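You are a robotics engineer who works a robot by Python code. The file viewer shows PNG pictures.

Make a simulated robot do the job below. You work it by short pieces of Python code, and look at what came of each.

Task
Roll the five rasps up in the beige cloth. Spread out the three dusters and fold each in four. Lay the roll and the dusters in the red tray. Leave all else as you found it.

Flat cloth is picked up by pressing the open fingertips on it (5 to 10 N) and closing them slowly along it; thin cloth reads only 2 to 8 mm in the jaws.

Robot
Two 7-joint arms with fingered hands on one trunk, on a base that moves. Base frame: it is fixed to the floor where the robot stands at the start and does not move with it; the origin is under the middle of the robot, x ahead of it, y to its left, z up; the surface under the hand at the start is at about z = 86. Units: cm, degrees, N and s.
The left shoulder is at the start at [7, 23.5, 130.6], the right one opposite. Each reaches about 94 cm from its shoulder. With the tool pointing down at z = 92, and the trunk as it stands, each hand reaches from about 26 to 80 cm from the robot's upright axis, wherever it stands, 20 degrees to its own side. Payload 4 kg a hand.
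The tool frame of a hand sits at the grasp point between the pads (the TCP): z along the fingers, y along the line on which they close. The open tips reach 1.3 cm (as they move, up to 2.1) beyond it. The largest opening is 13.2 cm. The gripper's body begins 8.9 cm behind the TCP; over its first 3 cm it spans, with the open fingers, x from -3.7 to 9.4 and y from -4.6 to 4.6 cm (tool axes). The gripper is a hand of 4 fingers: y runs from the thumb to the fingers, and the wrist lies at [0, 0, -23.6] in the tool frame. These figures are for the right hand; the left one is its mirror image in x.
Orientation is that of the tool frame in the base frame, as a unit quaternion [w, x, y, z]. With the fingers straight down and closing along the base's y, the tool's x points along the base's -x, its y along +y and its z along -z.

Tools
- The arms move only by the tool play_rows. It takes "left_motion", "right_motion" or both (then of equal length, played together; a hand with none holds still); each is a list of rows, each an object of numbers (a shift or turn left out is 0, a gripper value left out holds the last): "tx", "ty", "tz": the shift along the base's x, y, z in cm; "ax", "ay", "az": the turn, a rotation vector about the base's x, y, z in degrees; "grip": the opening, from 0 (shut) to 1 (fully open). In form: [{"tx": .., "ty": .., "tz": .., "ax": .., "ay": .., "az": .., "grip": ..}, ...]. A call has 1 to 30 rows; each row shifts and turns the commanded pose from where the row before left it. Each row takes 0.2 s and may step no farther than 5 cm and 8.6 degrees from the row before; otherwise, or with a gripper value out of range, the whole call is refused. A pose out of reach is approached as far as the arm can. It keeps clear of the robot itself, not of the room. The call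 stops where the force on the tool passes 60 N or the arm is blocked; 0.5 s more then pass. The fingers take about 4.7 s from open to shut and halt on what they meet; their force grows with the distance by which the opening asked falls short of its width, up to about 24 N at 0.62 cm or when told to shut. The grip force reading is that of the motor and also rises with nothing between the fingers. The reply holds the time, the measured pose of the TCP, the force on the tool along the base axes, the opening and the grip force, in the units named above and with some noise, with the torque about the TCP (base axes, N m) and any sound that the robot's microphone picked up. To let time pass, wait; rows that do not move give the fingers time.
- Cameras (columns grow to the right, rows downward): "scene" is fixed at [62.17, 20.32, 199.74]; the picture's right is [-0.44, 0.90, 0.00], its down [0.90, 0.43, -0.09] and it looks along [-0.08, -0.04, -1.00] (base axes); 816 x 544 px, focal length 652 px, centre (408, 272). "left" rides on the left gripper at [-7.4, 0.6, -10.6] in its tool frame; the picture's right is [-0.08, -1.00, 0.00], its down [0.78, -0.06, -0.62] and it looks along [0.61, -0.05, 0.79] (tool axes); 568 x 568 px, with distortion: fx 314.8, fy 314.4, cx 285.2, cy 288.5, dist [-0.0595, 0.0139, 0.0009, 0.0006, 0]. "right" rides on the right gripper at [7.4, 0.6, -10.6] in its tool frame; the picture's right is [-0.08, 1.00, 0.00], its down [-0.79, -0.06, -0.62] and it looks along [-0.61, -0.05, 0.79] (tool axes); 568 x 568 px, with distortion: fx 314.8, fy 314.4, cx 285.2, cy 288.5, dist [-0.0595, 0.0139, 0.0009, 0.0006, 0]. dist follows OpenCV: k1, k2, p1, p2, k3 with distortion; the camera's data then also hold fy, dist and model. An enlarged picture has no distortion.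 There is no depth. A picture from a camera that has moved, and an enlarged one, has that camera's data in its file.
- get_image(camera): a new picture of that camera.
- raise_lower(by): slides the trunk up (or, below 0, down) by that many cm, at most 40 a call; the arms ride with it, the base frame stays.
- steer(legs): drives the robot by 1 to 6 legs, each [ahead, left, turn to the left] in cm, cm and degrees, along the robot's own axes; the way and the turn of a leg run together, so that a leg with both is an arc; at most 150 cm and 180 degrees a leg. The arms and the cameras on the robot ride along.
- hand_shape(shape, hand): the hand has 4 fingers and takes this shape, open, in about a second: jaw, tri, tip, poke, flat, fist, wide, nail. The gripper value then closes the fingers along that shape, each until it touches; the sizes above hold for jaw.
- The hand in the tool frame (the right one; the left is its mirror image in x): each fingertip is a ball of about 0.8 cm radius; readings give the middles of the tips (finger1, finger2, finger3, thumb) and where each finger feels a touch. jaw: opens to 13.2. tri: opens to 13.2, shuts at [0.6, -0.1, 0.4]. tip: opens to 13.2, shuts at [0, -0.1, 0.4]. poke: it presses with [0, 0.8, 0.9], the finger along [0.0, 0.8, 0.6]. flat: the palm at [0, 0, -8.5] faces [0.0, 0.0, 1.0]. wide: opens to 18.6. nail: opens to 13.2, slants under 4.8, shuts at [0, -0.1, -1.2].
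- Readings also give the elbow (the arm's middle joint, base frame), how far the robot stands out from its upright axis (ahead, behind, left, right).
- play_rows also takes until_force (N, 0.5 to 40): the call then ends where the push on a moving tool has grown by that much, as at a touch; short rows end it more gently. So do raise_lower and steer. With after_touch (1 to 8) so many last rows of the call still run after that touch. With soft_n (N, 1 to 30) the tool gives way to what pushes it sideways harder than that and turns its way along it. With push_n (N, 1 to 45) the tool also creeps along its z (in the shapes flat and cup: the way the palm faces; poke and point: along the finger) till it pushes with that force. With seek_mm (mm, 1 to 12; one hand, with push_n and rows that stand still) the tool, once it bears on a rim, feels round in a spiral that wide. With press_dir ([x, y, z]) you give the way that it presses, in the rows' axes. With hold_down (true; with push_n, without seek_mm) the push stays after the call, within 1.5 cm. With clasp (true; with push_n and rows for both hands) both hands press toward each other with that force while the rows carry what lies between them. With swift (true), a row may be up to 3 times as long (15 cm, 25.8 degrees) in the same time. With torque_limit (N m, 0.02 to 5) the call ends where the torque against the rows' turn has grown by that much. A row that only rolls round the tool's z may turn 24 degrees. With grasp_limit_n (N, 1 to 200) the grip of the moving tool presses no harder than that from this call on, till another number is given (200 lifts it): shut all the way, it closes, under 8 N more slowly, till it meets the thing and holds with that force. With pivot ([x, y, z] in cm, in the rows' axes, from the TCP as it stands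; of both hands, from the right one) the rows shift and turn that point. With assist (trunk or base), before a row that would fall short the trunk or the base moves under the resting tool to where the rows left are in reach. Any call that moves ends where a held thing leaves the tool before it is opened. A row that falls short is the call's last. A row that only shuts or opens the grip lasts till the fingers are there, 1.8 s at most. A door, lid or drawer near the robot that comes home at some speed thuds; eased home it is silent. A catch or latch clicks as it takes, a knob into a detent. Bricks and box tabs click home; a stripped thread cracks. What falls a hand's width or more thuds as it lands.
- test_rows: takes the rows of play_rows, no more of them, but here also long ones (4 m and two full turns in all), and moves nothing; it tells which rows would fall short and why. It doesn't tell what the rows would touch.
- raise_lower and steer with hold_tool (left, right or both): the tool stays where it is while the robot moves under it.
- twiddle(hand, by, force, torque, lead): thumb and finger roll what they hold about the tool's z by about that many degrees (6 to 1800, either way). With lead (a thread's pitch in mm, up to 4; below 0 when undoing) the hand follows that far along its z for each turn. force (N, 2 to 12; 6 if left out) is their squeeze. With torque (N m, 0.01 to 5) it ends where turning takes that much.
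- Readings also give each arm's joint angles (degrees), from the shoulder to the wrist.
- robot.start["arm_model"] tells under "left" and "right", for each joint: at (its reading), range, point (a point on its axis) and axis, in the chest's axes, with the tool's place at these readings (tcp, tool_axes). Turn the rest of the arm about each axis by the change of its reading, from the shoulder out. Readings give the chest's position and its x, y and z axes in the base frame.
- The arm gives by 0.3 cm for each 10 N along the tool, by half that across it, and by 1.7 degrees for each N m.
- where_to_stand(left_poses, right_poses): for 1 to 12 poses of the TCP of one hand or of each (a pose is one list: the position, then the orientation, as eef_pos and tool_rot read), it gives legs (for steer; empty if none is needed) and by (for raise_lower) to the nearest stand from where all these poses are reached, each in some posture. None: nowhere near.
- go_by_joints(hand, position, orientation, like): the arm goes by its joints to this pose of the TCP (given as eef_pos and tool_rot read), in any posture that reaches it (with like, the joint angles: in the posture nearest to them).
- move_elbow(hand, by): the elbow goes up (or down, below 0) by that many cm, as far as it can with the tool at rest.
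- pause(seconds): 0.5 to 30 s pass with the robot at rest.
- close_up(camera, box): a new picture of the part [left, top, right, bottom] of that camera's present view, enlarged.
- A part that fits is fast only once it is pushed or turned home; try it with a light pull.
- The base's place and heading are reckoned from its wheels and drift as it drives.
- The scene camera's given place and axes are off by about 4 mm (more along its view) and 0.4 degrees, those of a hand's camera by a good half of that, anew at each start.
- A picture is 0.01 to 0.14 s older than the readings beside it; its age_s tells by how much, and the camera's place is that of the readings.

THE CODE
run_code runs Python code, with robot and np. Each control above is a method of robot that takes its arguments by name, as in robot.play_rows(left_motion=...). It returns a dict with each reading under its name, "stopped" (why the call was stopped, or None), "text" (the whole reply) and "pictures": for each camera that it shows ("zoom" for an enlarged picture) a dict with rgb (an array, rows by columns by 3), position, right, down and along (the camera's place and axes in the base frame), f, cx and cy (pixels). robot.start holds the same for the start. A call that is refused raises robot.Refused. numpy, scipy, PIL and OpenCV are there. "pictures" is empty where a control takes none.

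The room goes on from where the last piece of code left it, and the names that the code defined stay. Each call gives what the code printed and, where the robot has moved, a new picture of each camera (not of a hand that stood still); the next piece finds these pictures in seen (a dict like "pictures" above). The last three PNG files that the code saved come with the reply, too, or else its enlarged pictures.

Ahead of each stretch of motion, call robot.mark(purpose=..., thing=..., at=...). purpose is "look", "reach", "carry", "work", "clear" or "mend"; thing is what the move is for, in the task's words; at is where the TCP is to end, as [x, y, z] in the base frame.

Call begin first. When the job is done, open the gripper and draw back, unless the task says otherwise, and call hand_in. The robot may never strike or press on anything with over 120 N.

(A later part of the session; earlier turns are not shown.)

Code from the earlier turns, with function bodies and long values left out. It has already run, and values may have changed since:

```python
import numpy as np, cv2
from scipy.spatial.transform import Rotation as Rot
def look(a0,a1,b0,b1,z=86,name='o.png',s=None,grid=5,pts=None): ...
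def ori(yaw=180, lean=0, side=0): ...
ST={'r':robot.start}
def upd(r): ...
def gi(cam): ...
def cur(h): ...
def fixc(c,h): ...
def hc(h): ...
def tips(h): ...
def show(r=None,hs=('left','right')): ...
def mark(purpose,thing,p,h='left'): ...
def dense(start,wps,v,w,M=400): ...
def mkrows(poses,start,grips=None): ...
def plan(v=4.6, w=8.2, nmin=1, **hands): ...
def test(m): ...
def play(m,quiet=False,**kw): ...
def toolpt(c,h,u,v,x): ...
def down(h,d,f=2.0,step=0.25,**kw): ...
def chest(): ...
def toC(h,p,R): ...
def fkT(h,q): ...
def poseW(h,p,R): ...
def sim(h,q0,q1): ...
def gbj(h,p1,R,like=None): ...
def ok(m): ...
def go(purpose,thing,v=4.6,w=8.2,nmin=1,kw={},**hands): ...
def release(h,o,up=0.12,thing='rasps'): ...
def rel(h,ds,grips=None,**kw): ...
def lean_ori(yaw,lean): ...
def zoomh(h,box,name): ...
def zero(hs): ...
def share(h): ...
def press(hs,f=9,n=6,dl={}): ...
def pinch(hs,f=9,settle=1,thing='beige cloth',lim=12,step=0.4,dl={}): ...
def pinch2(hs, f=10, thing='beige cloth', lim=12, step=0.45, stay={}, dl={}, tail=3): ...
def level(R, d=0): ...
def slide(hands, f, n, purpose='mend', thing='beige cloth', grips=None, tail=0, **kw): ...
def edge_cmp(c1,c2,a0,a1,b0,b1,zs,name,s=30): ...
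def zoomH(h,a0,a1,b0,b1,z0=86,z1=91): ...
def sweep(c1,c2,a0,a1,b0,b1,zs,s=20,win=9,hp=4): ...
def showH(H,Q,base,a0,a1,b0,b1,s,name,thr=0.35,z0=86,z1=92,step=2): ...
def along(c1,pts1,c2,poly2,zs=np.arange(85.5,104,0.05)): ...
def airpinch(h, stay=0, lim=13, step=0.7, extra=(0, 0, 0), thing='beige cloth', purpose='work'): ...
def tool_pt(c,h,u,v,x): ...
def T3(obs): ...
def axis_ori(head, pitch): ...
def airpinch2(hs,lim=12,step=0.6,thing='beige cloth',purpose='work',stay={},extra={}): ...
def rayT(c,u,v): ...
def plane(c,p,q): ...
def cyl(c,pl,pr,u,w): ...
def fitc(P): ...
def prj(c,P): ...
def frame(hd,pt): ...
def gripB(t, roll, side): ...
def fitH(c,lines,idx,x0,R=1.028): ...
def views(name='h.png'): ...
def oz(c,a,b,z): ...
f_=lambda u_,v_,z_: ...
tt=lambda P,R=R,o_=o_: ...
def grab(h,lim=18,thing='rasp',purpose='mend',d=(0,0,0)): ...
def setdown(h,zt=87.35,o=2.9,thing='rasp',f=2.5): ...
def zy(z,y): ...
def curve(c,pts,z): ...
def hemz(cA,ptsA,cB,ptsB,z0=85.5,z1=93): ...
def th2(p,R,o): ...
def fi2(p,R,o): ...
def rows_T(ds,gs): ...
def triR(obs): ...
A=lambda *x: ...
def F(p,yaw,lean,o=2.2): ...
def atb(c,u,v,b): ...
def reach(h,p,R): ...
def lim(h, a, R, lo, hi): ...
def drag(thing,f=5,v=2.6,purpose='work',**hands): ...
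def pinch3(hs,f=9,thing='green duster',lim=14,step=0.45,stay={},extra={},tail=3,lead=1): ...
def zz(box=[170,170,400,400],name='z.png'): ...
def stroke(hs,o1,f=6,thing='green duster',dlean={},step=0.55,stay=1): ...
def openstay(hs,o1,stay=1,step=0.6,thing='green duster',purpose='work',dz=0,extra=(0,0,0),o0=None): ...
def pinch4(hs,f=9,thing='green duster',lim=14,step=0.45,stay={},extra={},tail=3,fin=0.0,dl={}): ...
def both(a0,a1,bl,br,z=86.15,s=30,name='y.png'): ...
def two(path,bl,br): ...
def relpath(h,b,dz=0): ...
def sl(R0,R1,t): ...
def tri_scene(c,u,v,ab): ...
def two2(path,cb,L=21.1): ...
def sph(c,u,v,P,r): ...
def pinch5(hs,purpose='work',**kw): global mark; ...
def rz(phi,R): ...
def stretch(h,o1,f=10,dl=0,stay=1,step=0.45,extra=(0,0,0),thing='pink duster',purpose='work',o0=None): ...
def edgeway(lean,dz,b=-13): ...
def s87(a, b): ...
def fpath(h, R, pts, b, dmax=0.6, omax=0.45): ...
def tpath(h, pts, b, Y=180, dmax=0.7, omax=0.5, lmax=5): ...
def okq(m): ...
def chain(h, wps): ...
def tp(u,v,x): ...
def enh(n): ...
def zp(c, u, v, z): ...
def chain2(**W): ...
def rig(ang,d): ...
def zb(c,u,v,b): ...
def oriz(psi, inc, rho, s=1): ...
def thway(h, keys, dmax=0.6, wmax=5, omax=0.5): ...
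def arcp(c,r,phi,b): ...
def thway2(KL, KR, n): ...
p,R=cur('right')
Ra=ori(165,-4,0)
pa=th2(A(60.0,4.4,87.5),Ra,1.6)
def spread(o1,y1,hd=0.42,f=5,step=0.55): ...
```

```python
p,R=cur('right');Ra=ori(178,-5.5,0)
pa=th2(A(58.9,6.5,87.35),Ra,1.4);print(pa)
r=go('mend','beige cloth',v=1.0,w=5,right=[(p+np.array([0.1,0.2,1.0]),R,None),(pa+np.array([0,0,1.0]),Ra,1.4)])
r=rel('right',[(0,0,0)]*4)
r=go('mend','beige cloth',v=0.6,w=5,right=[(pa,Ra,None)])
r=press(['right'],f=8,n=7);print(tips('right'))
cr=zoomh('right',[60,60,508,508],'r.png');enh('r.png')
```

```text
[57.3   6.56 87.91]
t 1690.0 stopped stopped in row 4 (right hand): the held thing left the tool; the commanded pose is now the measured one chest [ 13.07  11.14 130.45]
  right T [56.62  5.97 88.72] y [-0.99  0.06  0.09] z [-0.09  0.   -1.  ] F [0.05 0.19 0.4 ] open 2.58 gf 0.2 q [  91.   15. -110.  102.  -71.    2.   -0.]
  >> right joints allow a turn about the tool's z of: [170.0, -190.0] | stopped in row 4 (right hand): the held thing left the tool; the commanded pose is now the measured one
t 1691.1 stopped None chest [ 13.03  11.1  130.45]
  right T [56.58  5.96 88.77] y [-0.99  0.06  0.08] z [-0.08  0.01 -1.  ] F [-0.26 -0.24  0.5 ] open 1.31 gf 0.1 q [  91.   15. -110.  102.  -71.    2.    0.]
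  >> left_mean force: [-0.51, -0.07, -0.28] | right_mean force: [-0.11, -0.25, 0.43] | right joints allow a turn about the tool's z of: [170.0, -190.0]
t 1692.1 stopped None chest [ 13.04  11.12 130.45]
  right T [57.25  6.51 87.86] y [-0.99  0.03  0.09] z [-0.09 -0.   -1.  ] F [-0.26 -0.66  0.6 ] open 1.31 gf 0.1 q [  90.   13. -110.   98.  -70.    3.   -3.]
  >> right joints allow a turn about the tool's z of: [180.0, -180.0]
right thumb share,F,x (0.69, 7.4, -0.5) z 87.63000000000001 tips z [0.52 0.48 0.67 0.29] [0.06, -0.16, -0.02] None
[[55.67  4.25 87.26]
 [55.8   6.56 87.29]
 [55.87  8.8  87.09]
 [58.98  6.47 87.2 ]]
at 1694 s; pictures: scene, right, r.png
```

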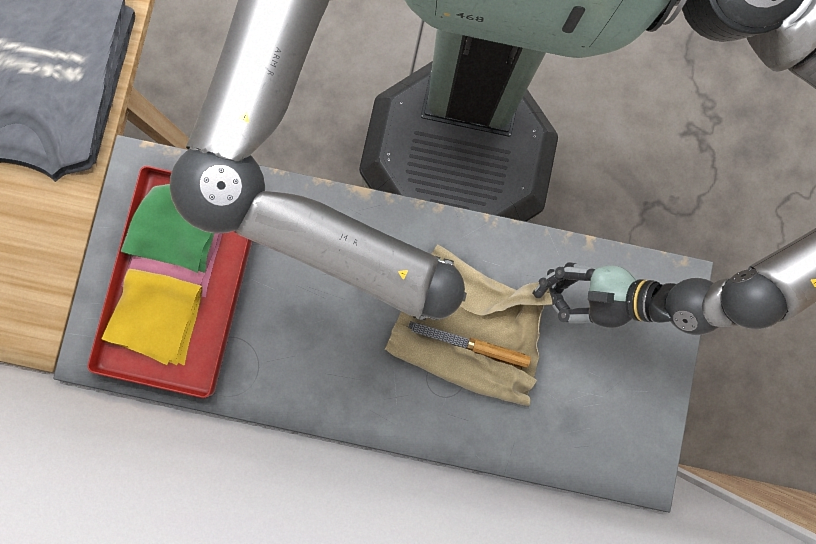

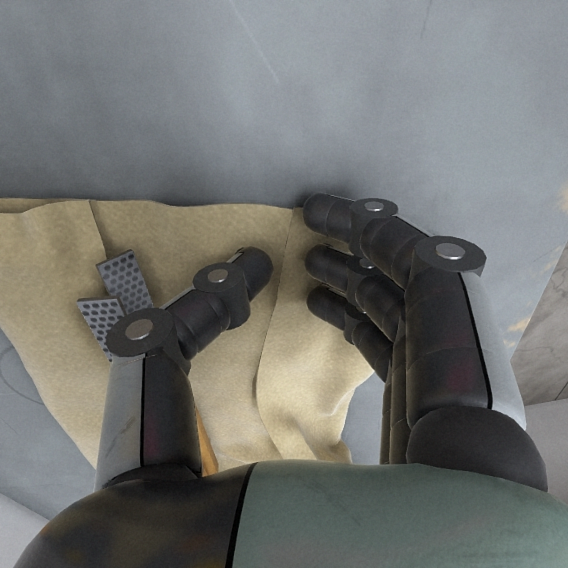

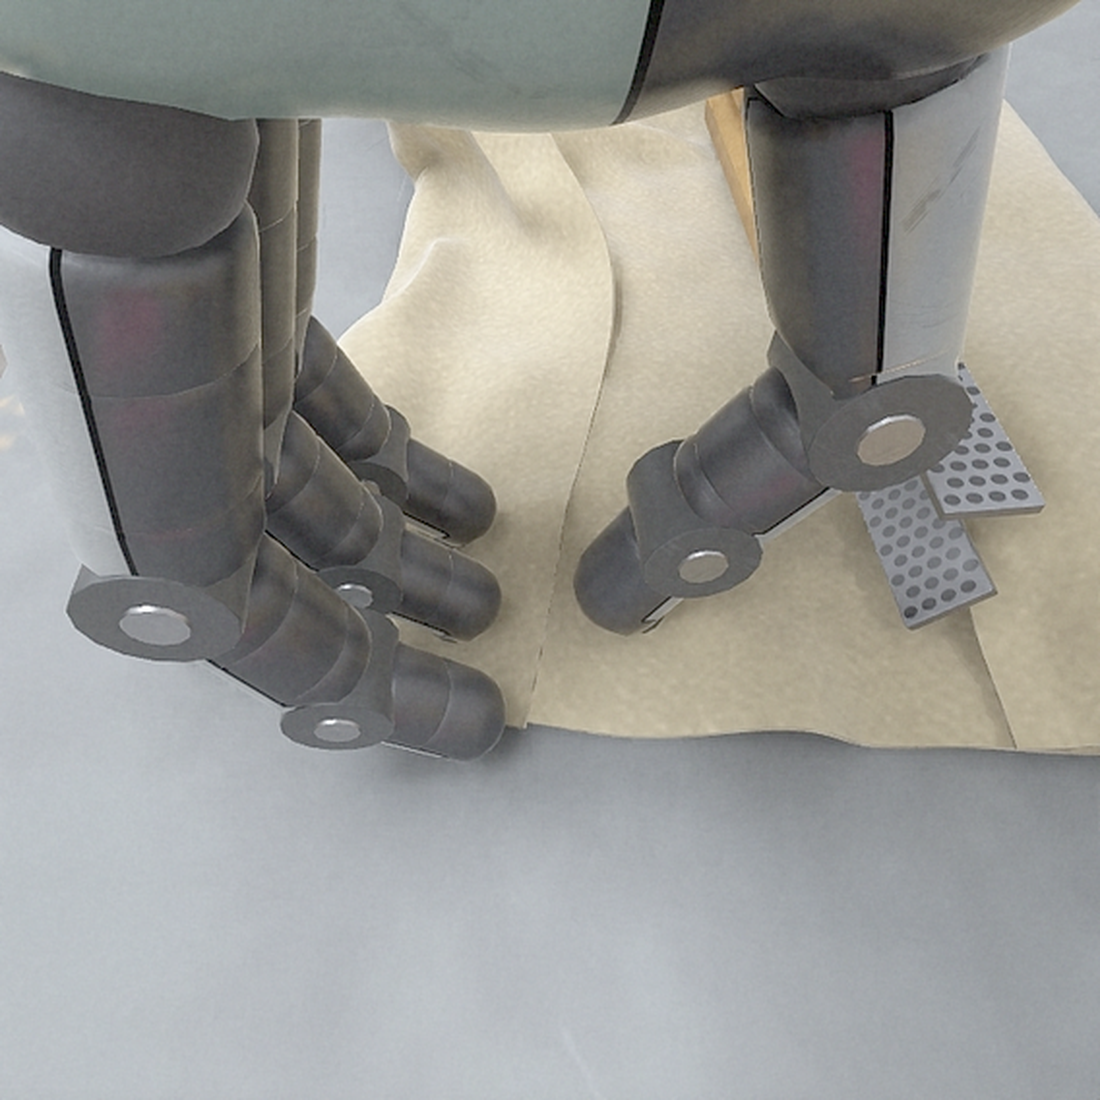

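```python
r=spread(6.5,179,hd=0.24,f=8,step=0.45)
cr=zoomh('right',[60,60,508,508],'r.png');enh('r.png')
```

```text
t 1697.0 stopped None chest [ 13.    11.08 130.44]
  right T [54.89  6.58 87.56] y [-1.    0.01  0.03] z [-0.03  0.   -1.  ] F [ 1.38 -0.23  6.7 ] open 5.7 gf 7.9 q [  90.   14. -111.  106.  -70.   -4.    2.]
  >> right_still pressing with: 8 | right joints allow a turn about the tool's z of: [170.0, -190.0]
[[51.51  4.31 87.08]
 [51.41  6.67 87.15]
 [51.54  8.99 87.15]
 [58.94  6.46 87.16]] (0.81, 6.0, 0.1)
at 1697 s; pictures: scene, right, r.png
```

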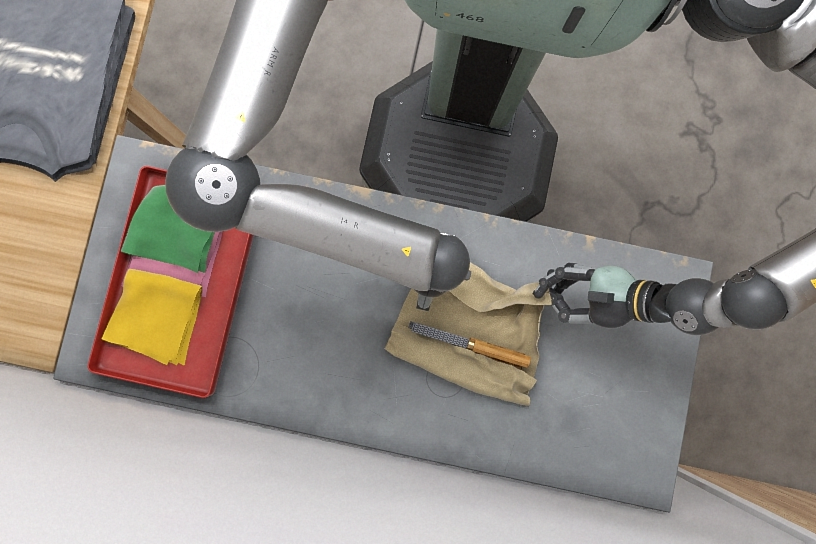

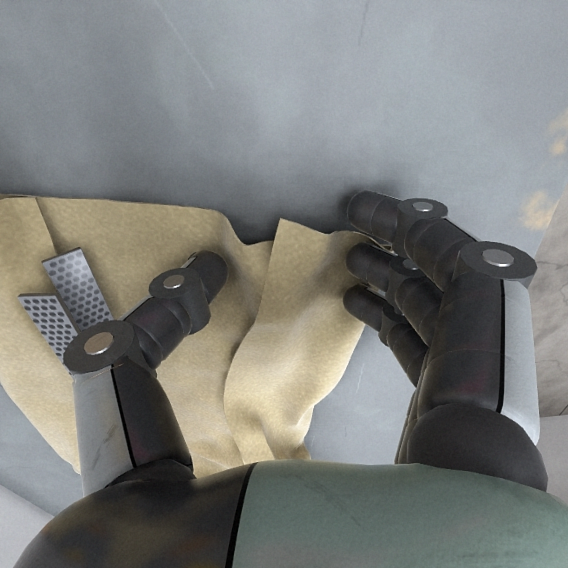

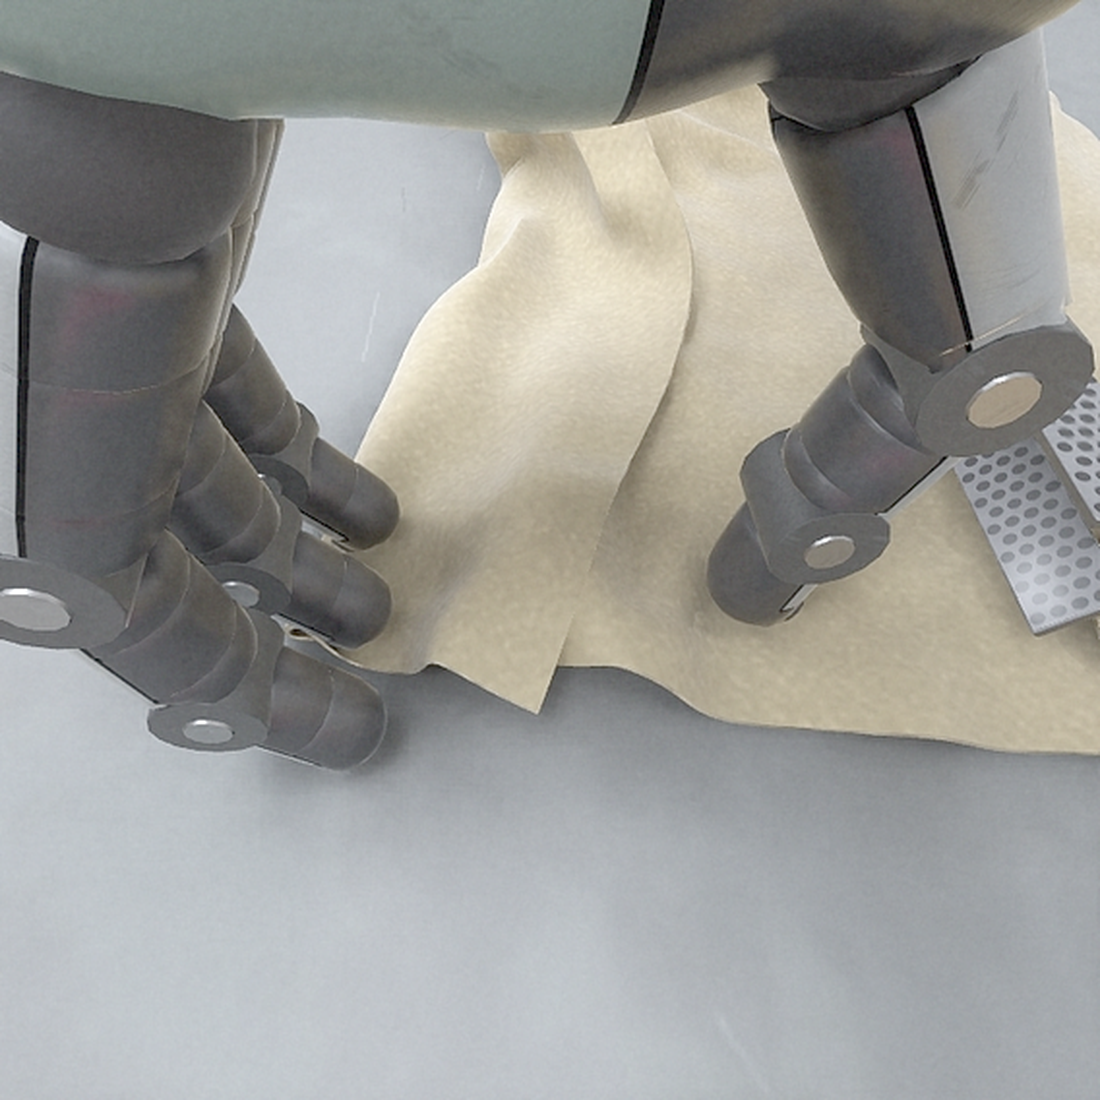

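```python
p,R=cur('right');pl,Rl=cur('left')
def oy(yaw,lean=0,side=0): return Rot.from_euler('z',yaw-180,degrees=True).as_matrix()@ori(180,lean,side)
Rb=oy(238,-12,0)
pb=th2(A(61.3,16.0,92.0),Rb,4.5);print(pb)
r=go('mend','beige cloth',v=2.2,w=8,left=[(np.array([58.0,26.0,98.5]),Rl,None)],right=[(p+np.array([0.3,0,2.5]),R,None),(pb+np.array([0,-3,0.8]),oy(225,-9,0),4.5),(pb,Rb,4.5)])
print(tips('right'))
cr=zoomh('right',[60,60,508,508],'r.png');enh('r.png')
c,_=look(44,78,-4,32,z=87.5,name='o.png',grid=2)
```

```text
[59.69 13.42 93.06]
t 1700.3 stopped None chest [ 13.04  11.15 130.21]
  left T [57.99 25.96 98.54] y [-0.98 -0.12  0.12] z [-0.   -0.69 -0.72] F [-0.66  0.26  0.1 ] open 0.0 gf 13.0 q [ 75.  69. -87. 117. -50.  20. -30.]
  right T [59.51 13.37 92.72] y [-0.52 -0.83  0.22] z [-0.12 -0.19 -0.98] F [-0.14 -0.17  0.9 ] open 4.52 gf 0.1 q [ 102.  -10. -120.   80.  -72.   24.  -60.]
  >> left joints allow a turn about the tool's z of: [140.0, -200.0] | right joints allow a turn about the tool's z of: [230.0, -130.0]
[[59.87  9.43 92.84]
 [57.92 10.8  92.83]
 [55.85 11.92 92.86]
 [61.13 16.04 91.56]]
at 1700 s; pictures: scene, right, left, r.png, o.png
```

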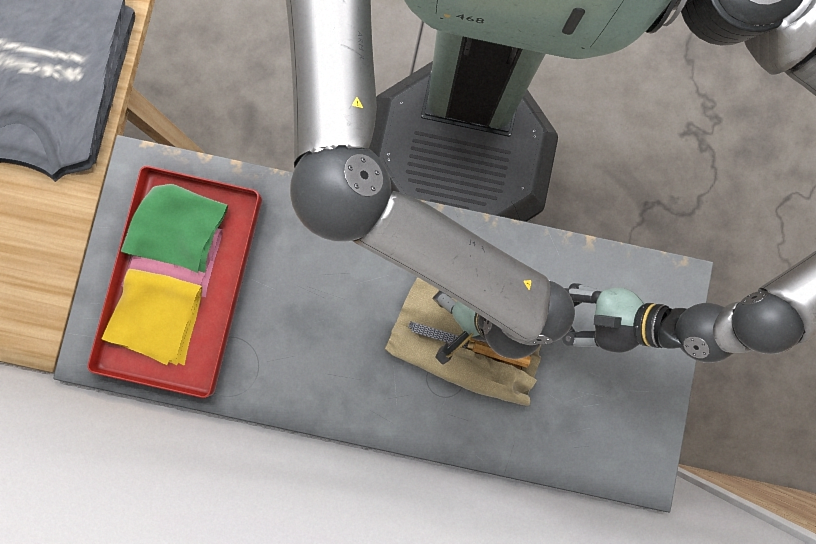

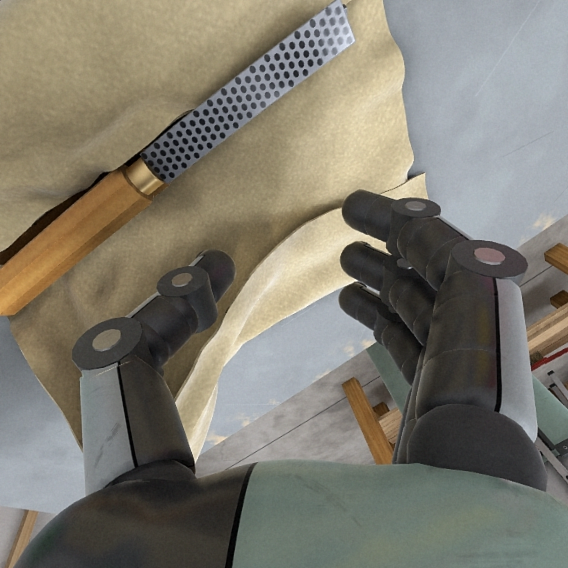

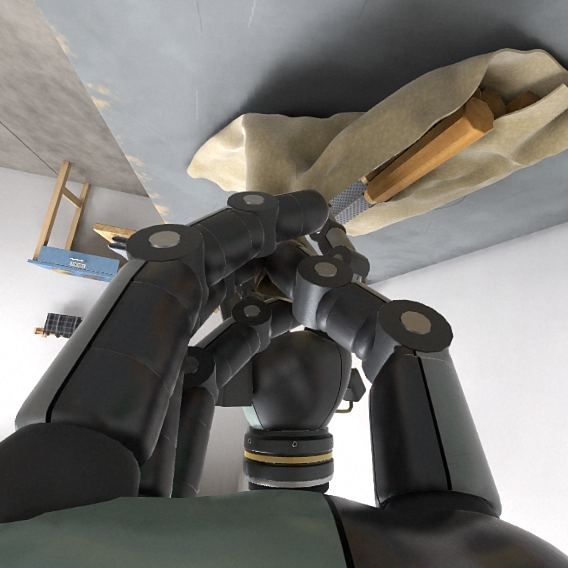

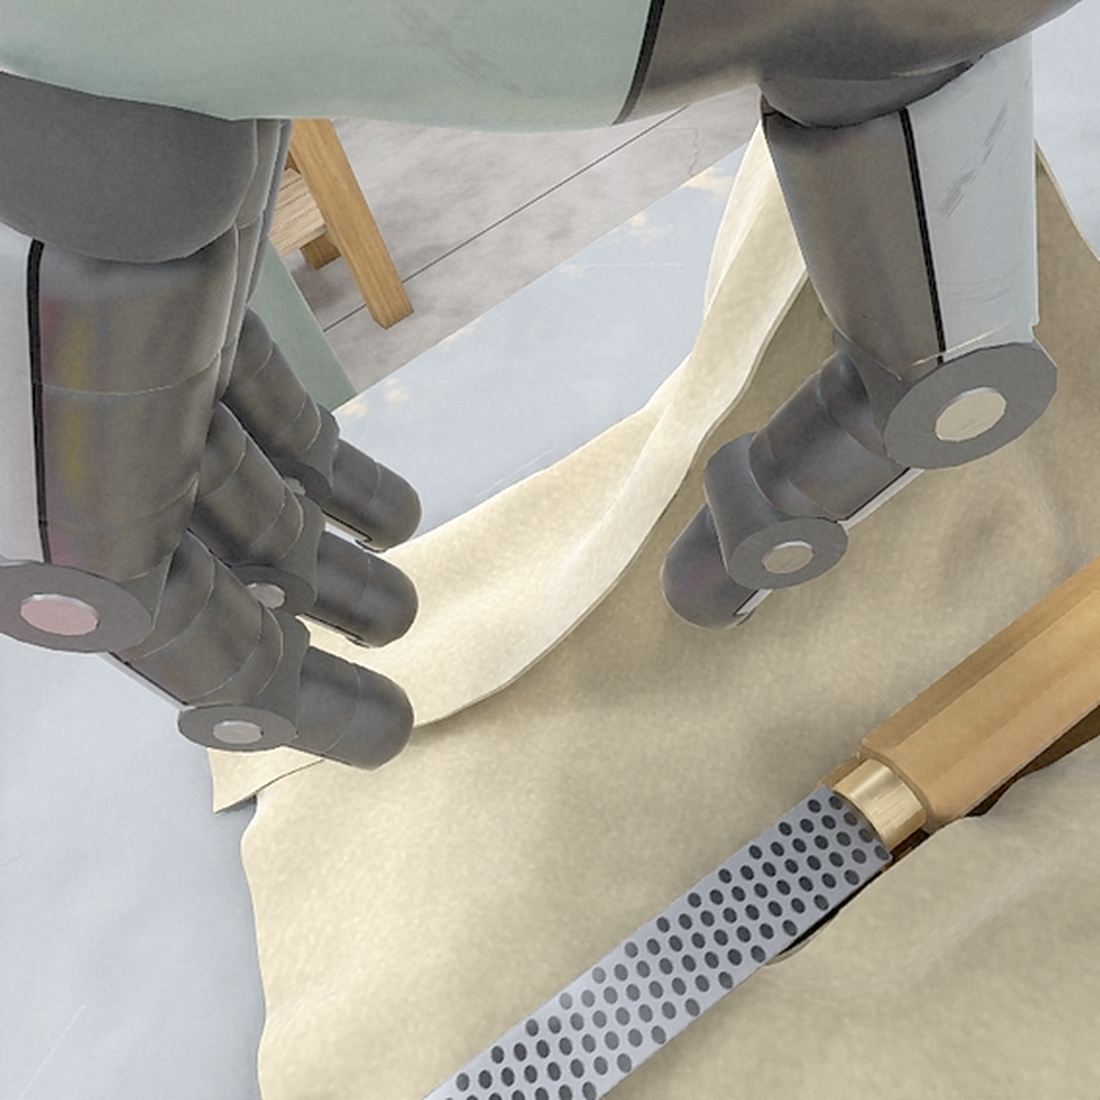

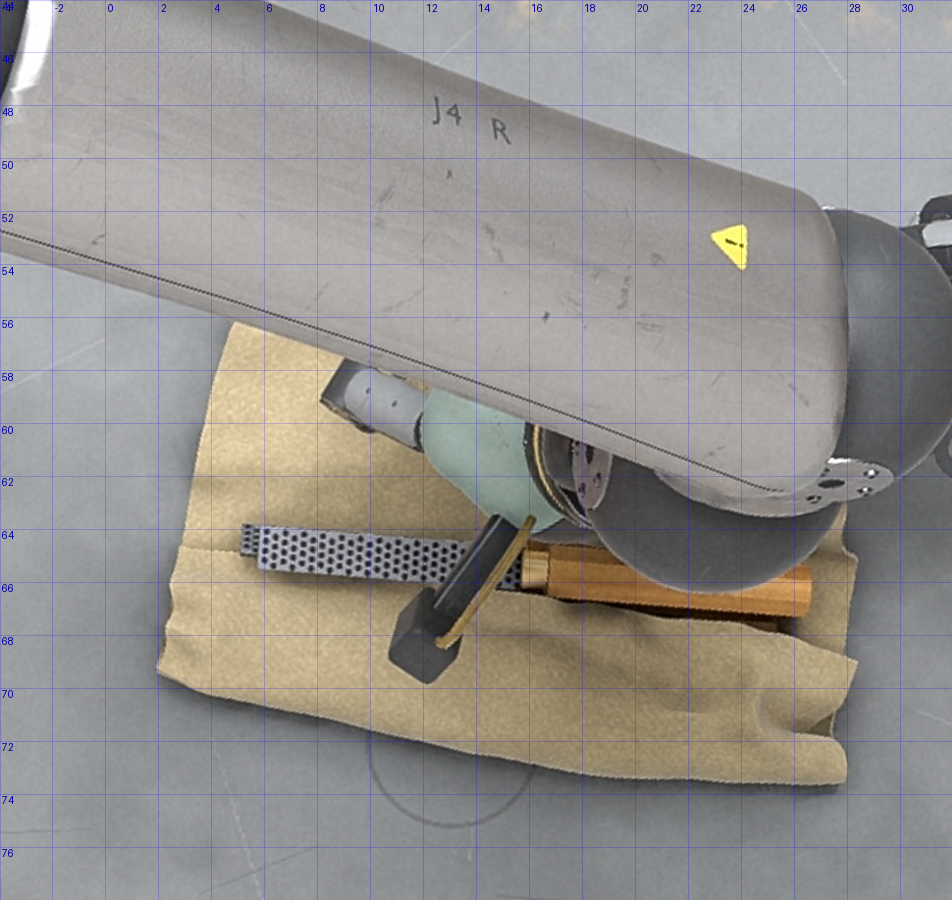

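```python
for u,v in [(215,810),(325,760),(420,728),(500,690),(560,645),(600,600),(680,490),(760,360)]:
    print((u,v),[zp(cr,u,v,z).tolist() for z in (86.5,87.5,88.5,90,92,94)])
print('fold',[zp(cr,u,v,86.8).tolist() for u,v in [(385,550),(500,490),(645,410)]])
```

```text
(215, 810) [[54.8, 4.3, 86.5], [55.5, 4.7, 87.5], [56.2, 5.1, 88.5], [57.3, 5.7, 90.0], [58.7, 6.5, 92.0], [60.2, 7.3, 94.0]]
(325, 760) [[55.6, 7.2, 86.5], [56.3, 7.5, 87.5], [57.0, 7.7, 88.5], [58.0, 8.0, 90.0], [59.3, 8.4, 92.0], [60.6, 8.9, 94.0]]
(420, 728) [[56.6, 9.6, 86.5], [57.2, 9.7, 87.5], [57.8, 9.8, 88.5], [58.7, 9.9, 90.0], [59.9, 10.0, 92.0], [61.2, 10.2, 94.0]]
(500, 690) [[57.2, 11.8, 86.5], [57.8, 11.7, 87.5], [58.3, 11.7, 88.5], [59.2, 11.6, 90.0], [60.3, 11.5, 92.0], [61.5, 11.4, 94.0]]
(560, 645) [[57.2, 13.7, 86.5], [57.8, 13.5, 87.5], [58.4, 13.4, 88.5], [59.2, 13.1, 90.0], [60.4, 12.8, 92.0], [61.5, 12.4, 94.0]]
(600, 600) [[56.9, 15.3, 86.5], [57.5, 15.1, 87.5], [58.1, 14.8, 88.5], [59.0, 14.4, 90.0], [60.1, 13.9, 92.0], [61.3, 13.3, 94.0]]
(680, 490) [[55.7, 19.4, 86.5], [56.3, 18.9, 87.5], [57.0, 18.4, 88.5], [58.0, 17.6, 90.0], [59.3, 16.6, 92.0], [60.6, 15.6, 94.0]]
(760, 360) [[53.5, 24.8, 86.5], [54.3, 24.0, 87.5], [55.1, 23.2, 88.5], [56.3, 21.9, 90.0], [57.9, 20.2, 92.0], [59.5, 18.6, 94.0]]
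fold [[51.1, 11.7, 86.8], [51.8, 15.5, 86.8], [52.7, 20.7, 86.8]]
at 1700 s; pictures: none, as the robot has not moved
```

```python
K=[((60.5,14.6,88.6),oy(230,-13),4.5),((59.6,13.6,87.55),oy(226,-14),4.5),((56.5,11.6,87.55),oy(215,-16),4.3),((54.3,9.0,88.0),oy(212,-16),4.0)]
m,P=thway2(None,K,[4,2,5,5]);print(ok(m))
mark('mend','beige cloth',P['right'][-1][0],'right');r=play(m);print(tips('right'))
cr=zoomh('right',[60,60,508,508],'r.png');enh('r.png')
```

```text
True
t 1704.0 stopped None chest [ 13.05  11.1  130.52]
  right T [52.06  7.56 89.22] y [-0.81 -0.51  0.27] z [-0.23 -0.15 -0.96] F [-0.02 -0.51  0.8 ] open 4.03 gf 0.1 q [  95.    3. -116.   97.  -72.   16.  -30.]
  >> right joints allow a turn about the tool's z of: [200.0, -160.0]
[[50.92  4.12 89.45]
 [49.63  6.07 89.46]
 [48.44  7.99 89.33]
 [54.35  9.07 87.99]]
at 1704 s; pictures: scene, right, r.png
```

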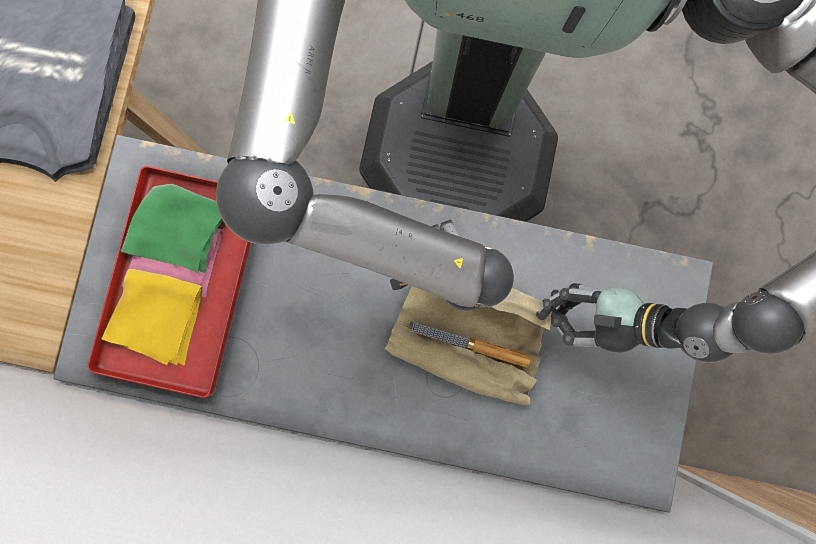

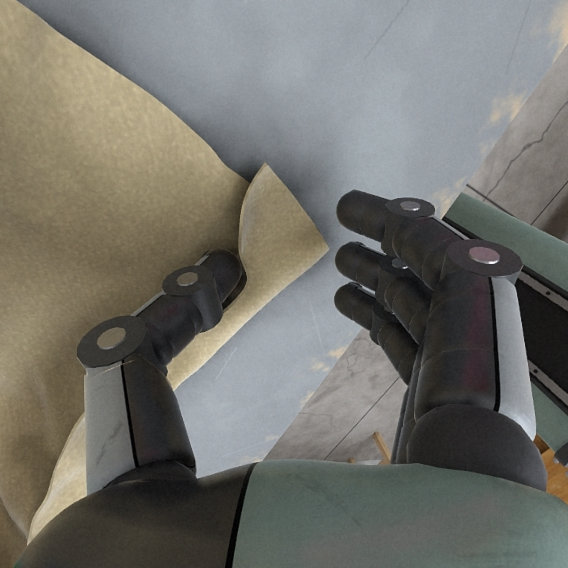

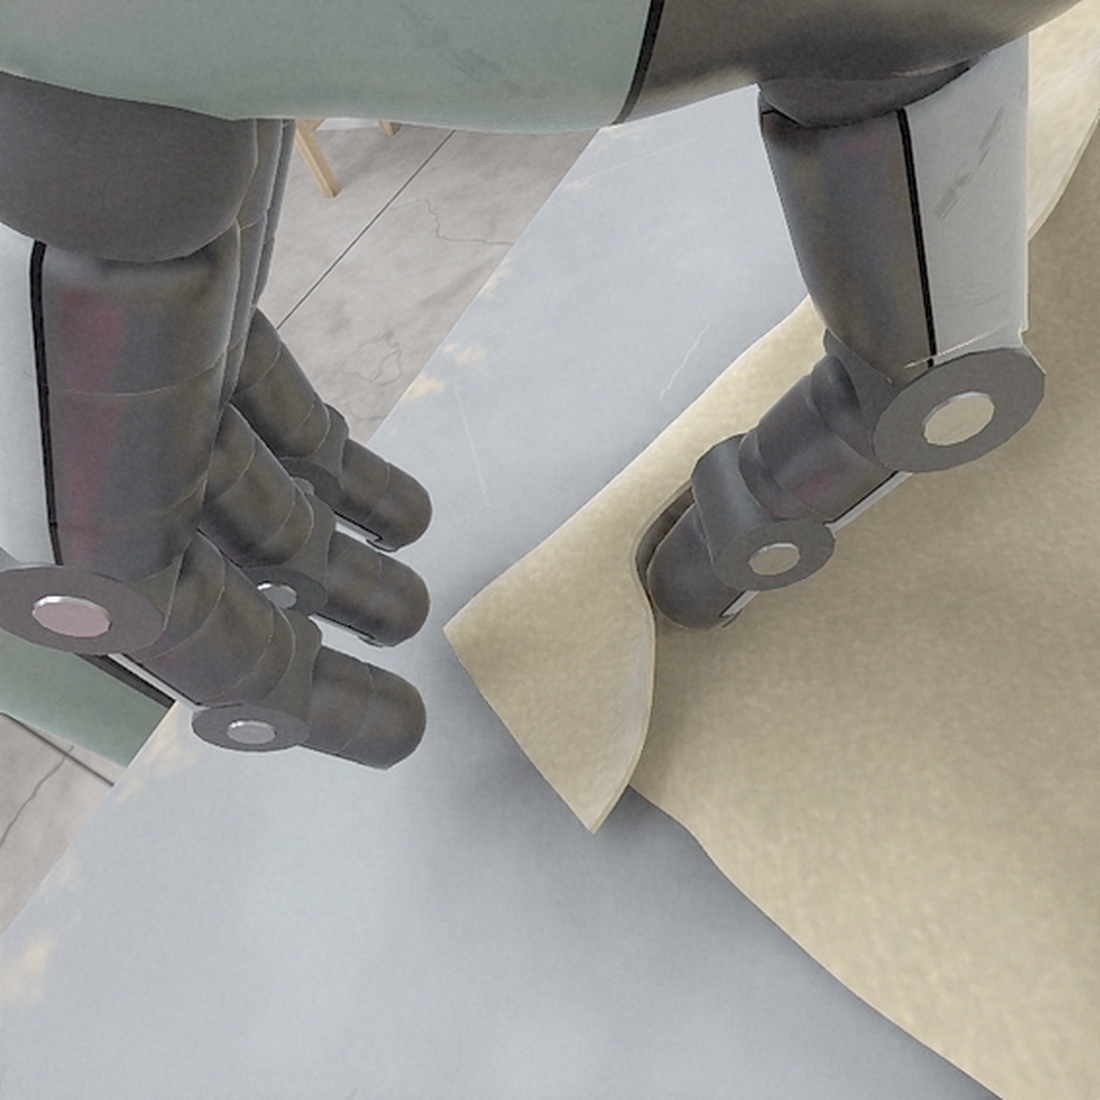

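```python
K=[((53.9,8.6,87.45),oy(212,-16),4.0),((52.0,7.0,87.5),oy(210,-14),3.8),((51.2,6.5,88.0),oy(208,-12),3.6)]
m,P=thway2(None,K,[2,4,2]);pl,Rl=cur('left')
m['left_motion']=mkrows([(pl+(np.array([55.0,25.8,95.5])-pl)*(i+1)/8,Rl) for i in range(8)],cur('left'));print(ok(m))
mark('mend','beige cloth',P['right'][-1][0],'right');r=play(m);print(tips('right'))
cr=zoomh('right',[60,60,508,508],'r.png');enh('r.png')
```

```text
True
t 1706.0 stopped None chest [ 13.02  11.11 130.53]
  right T [48.82  5.3  88.92] y [-0.86 -0.46  0.21] z [-0.19 -0.1  -0.98] F [-0.27  0.17  1.  ] open 3.66 gf 0.1 q [  94.   10. -114.  110.  -70.    7.  -20.]
  left T [55.01 25.81 95.5 ] y [-0.98 -0.12  0.12] z [-0.   -0.69 -0.72] F [-0.51  0.02 -0.2 ] open 0.0 gf 13.4 q [ 70.  72. -89. 120. -46.  16. -33.]
  >> left joints allow a turn about the tool's z of: [140.0, -200.0] | right joints allow a turn about the tool's z of: [190.0, -160.0]
[[47.47  1.98 88.97]
 [46.35  3.93 89.08]
 [45.34  6.06 88.93]
 [51.19  6.55 87.91]]
at 1706 s; pictures: scene, right, left, r.png
```

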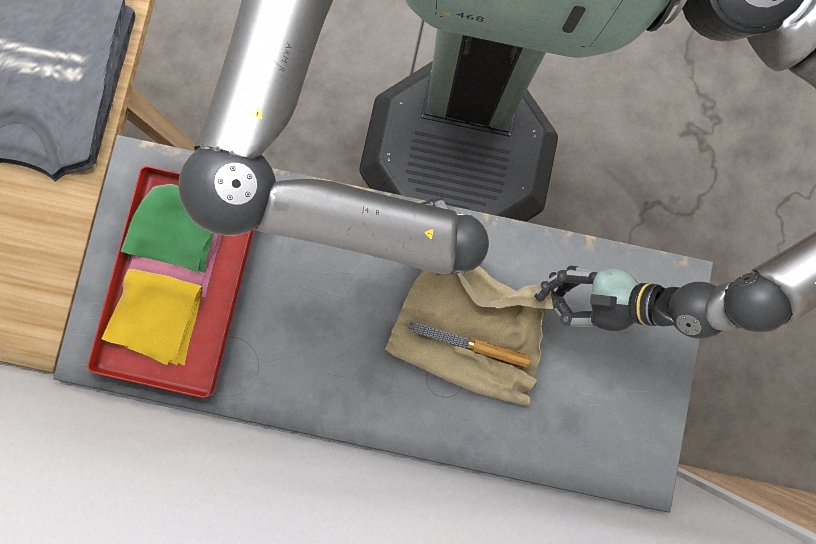

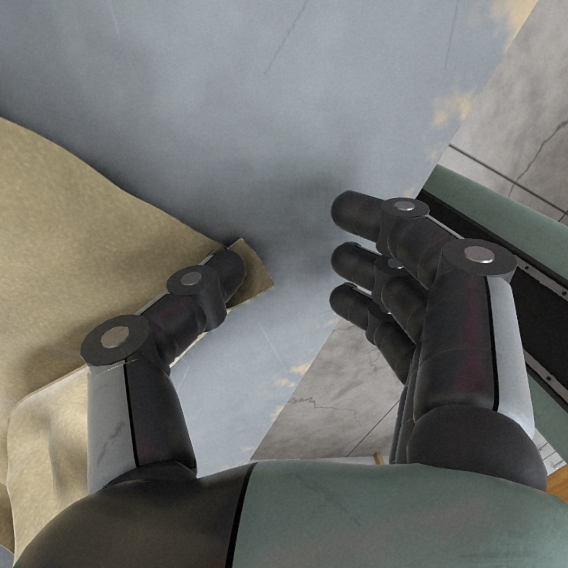

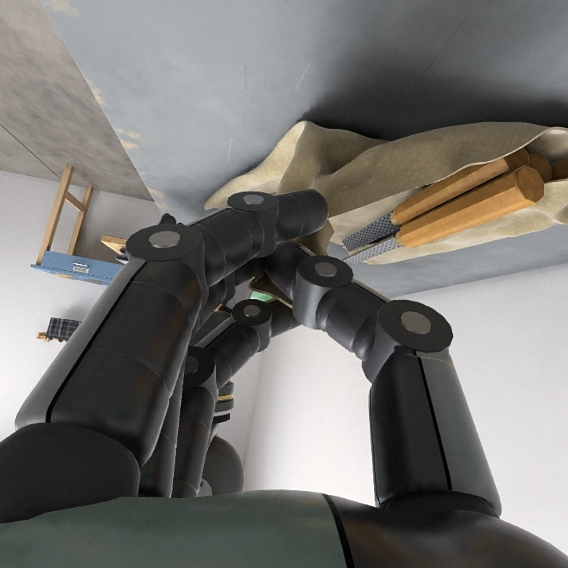

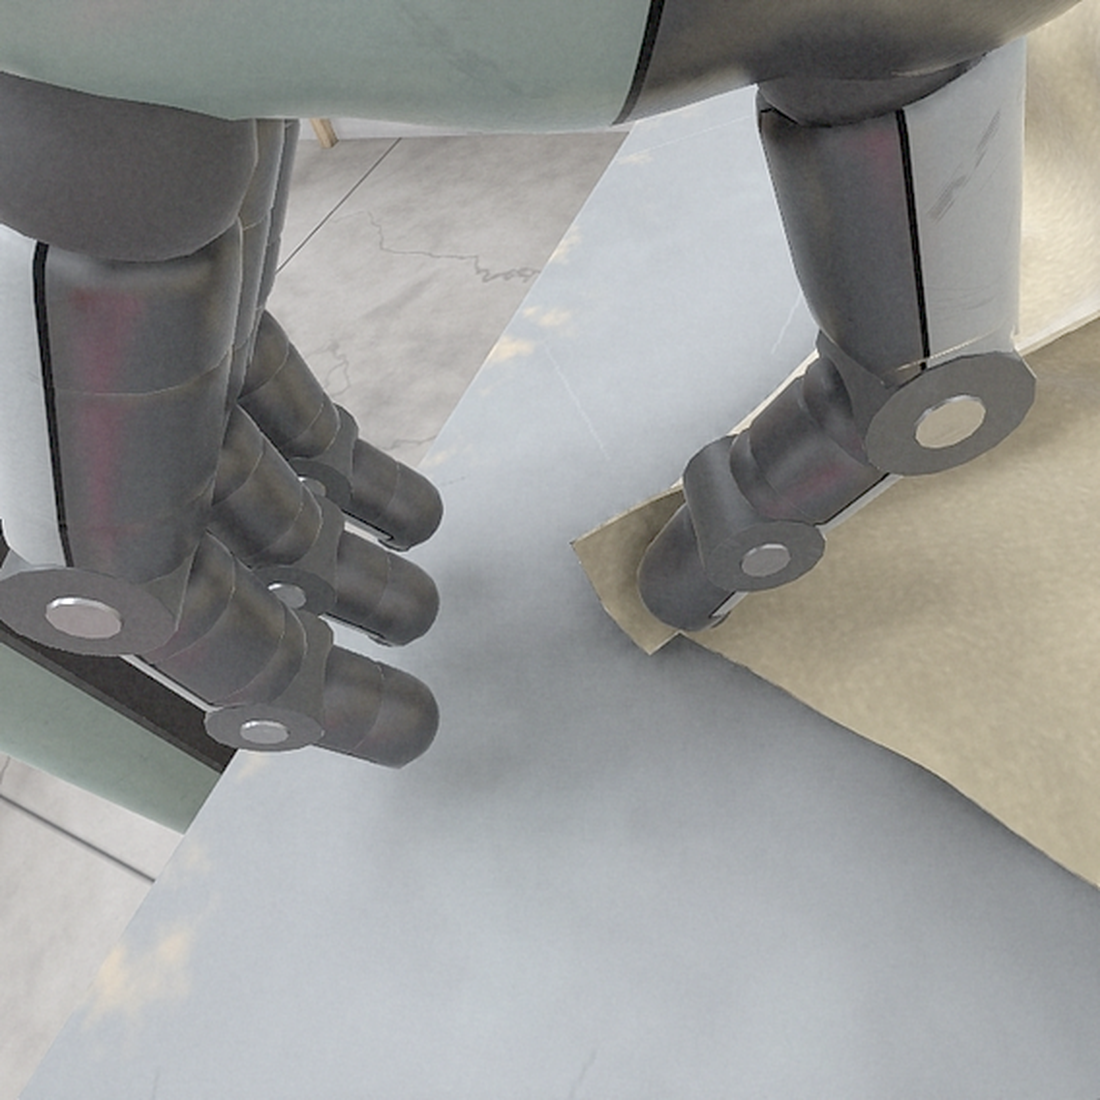

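```python
p,R=cur('right')
L=[(np.array([52.0,26.0,92.5]),oriz(0,38,0,-1),None),(np.array([49.6,26.8,88.9]),oriz(0,28,-12,-1),None)]
Rr=[(p+np.array([1.5,0.5,2.5]),R,None)]
r=go('mend','beige cloth',v=1.3,w=5,left=L,right=Rr)
cr=zoomh('right',[60,60,508,508],'r.png');enh('r.png')
c,_=look(40,78,-4,34,z=86.5,name='o.png',grid=2)
```

```text
t 1708.2 stopped None chest [ 13.02  11.09 130.52]
  left T [49.59 26.77 88.91] y [-0.98  0.18 -0.1 ] z [ 0.   -0.47 -0.88] F [ 0.37 -0.19  0.  ] open 0.0 gf 12.6 q [ 68.  68. -94. 128. -52.  -5. -50.]
  right T [50.34  5.74 91.45] y [-0.86 -0.46  0.21] z [-0.19 -0.1  -0.98] F [ 0.1  -0.02  0.6 ] open 3.64 gf 0.0 q [  97.   10. -112.  108.  -72.   11.  -21.]
  >> left joints allow a turn about the tool's z of: [120.0, -220.0] | right joints allow a turn about the tool's z of: [190.0, -160.0]
at 1708 s; pictures: scene, right, left, r.png, o.png
```

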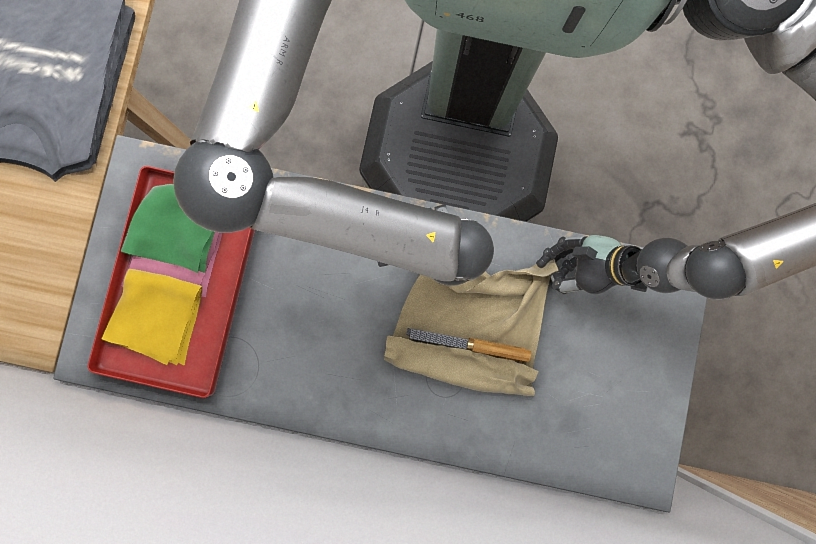

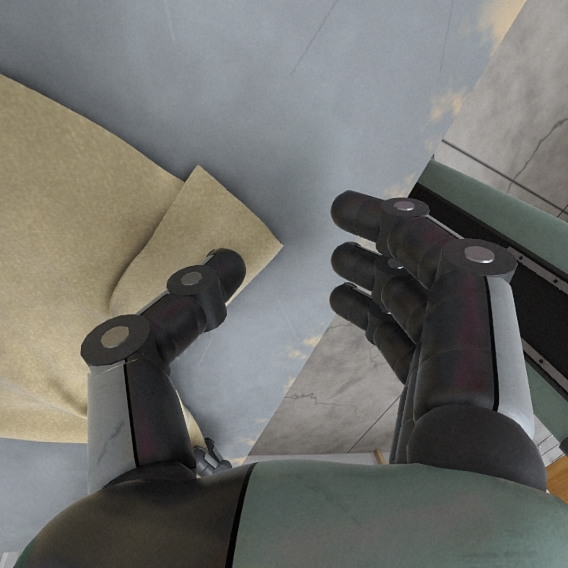

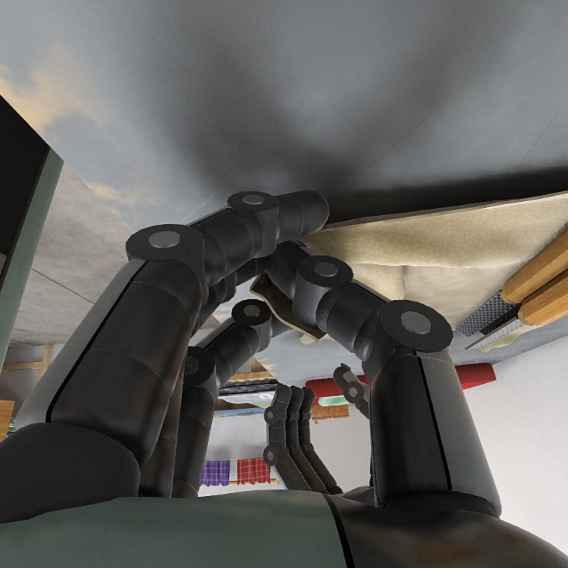

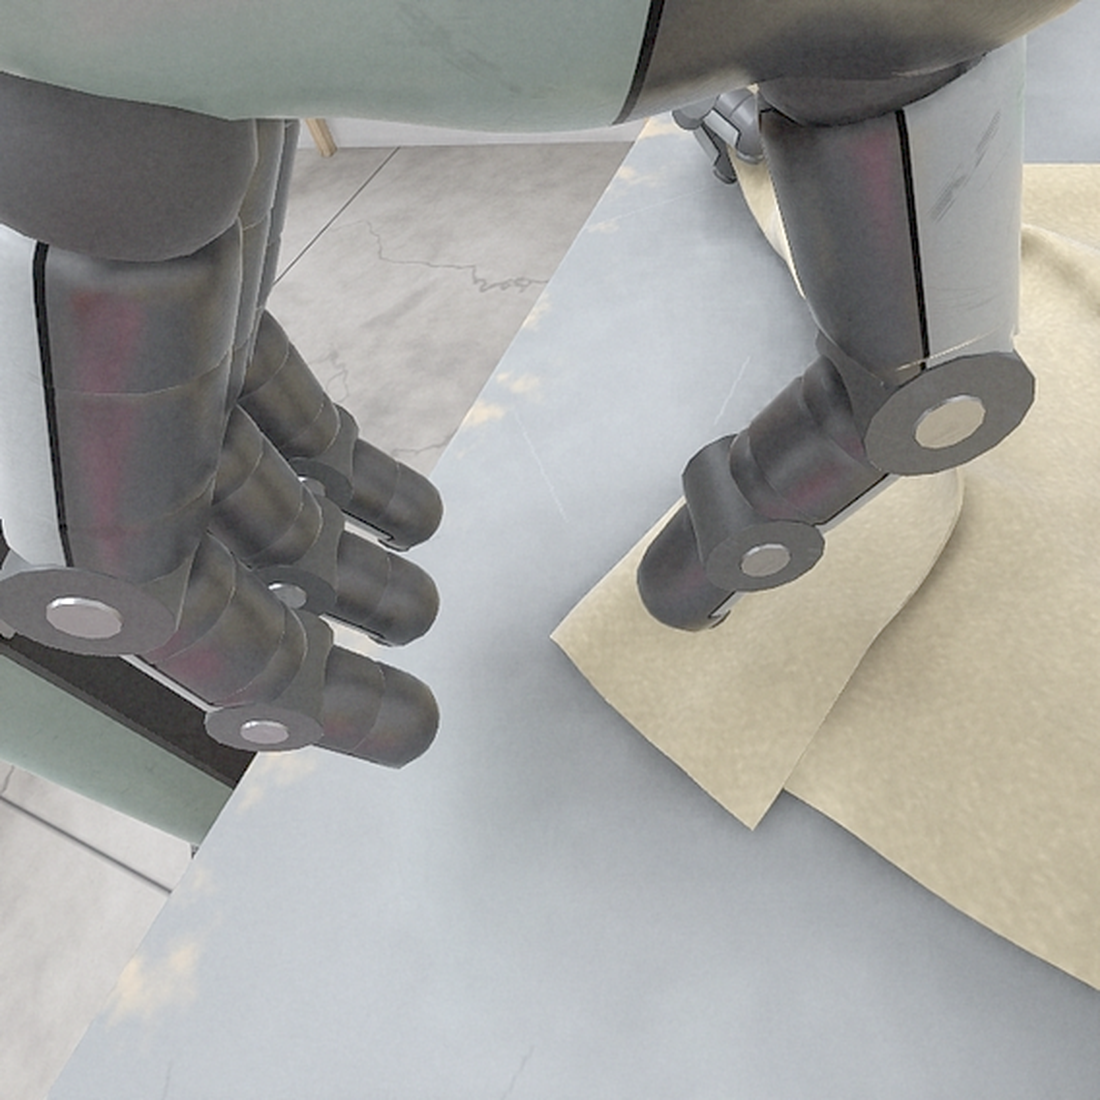

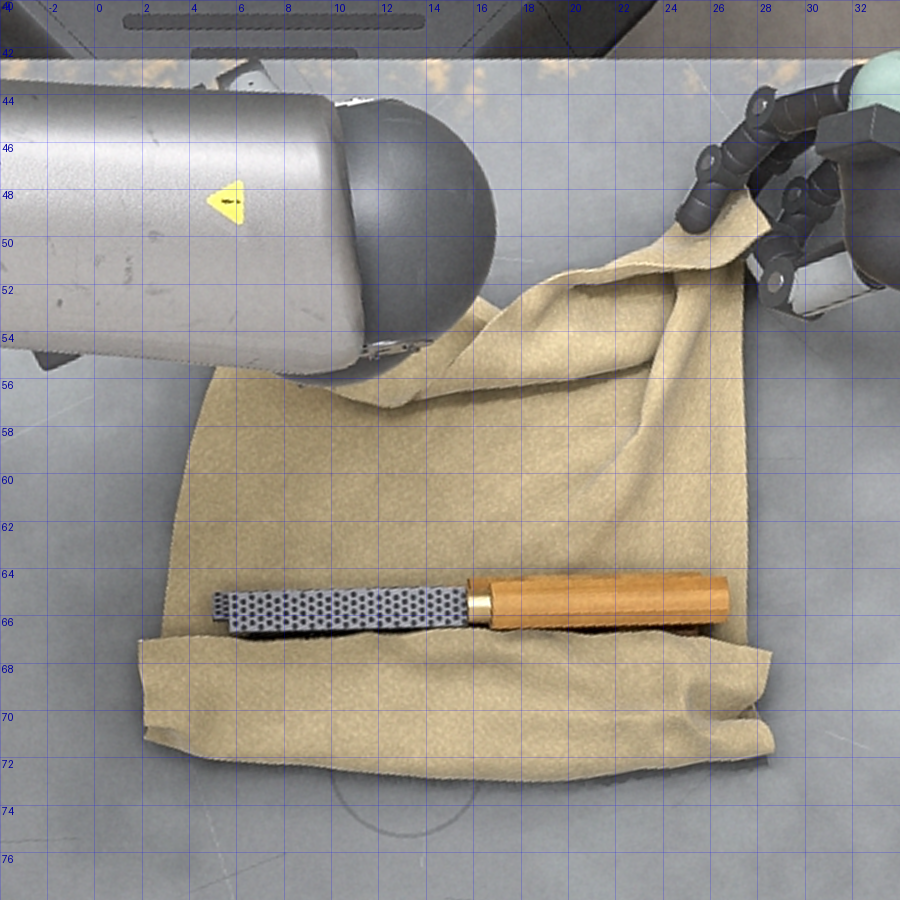

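```python
pl,Rl=cur('left');p,R=cur('right')
mark('clear','beige cloth',pl+np.array([-0.8,4,1]),'left')
r=rel('left',[(0,0,0),(-0.3,0,0),(-0.3,0.3,0.1),(-0.2,1.5,0.3),(0,2.2,0.8)],grips=[1.4,2.2,3.0,3.4,3.6])
RL=oriz(0,50,48,-1);RR=oriz(0,50,48,1)
qL=th2(A(69.3,32.5,88.2),RL,3.8);qR=th2(A(69.3,-1.8,88.0),RR,3.8)
L=[(np.array([56,33.5,93.0]),oriz(0,40,20,-1),3.8),(qL,RL,3.8)]
Rr=[(np.array([56,1.5,94.0]),oriz(0,20,10,1),3.8),(qR+np.array([-2,-0.5,1.5]),oriz(0,44,40,1),3.8),(qR,RR,3.8)]
r=go('reach','beige cloth',v=3,w=8,left=L,right=Rr)
cl=zoomh('left',[100,100,468,468],'l.png');enh('l.png')
cr=zoomh('right',[100,100,468,468],'r.png');enh('r.png')
c,_=look(42,78,-6,36,z=87,name='o.png',grid=2)
```

```text
t 1710.5 stopped None chest [ 13.03  11.09 130.52]
  left T [48.77 30.73 90.07] y [-0.98  0.19 -0.1 ] z [-0.   -0.47 -0.88] F [-0.61  0.04 -0.4 ] open 3.59 gf 0.1 q [ 69.  76. -93. 129. -53.  -0. -55.]
  >> left joints allow a turn about the tool's z of: [110.0, -220.0]
t 1714.4 stopped None chest [ 13.07  10.96 130.39]
  left T [67.38 31.44 90.09] y [-0.67 -0.48  0.57] z [ 0.   -0.76 -0.65] F [-0.8  -0.32 -0.1 ] open 3.74 gf 0.1 q [ 67.  57. -88.  83. -49.  36. -14.]
  right T [67.36 -0.68 89.83] y [-0.67  0.48  0.57] z [ 0.    0.77 -0.64] F [-0.14 -1.    0.9 ] open 3.81 gf 0.1 q [  75.   49. -101.   91.  -33.   27.    4.]
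  >> left joints allow a turn about the tool's z of: [180.0, -200.0] | right joints allow a turn about the tool's z of: [180.0, -200.0]
at 1714 s; pictures: scene, right, left, l.png, r.png, o.png
```

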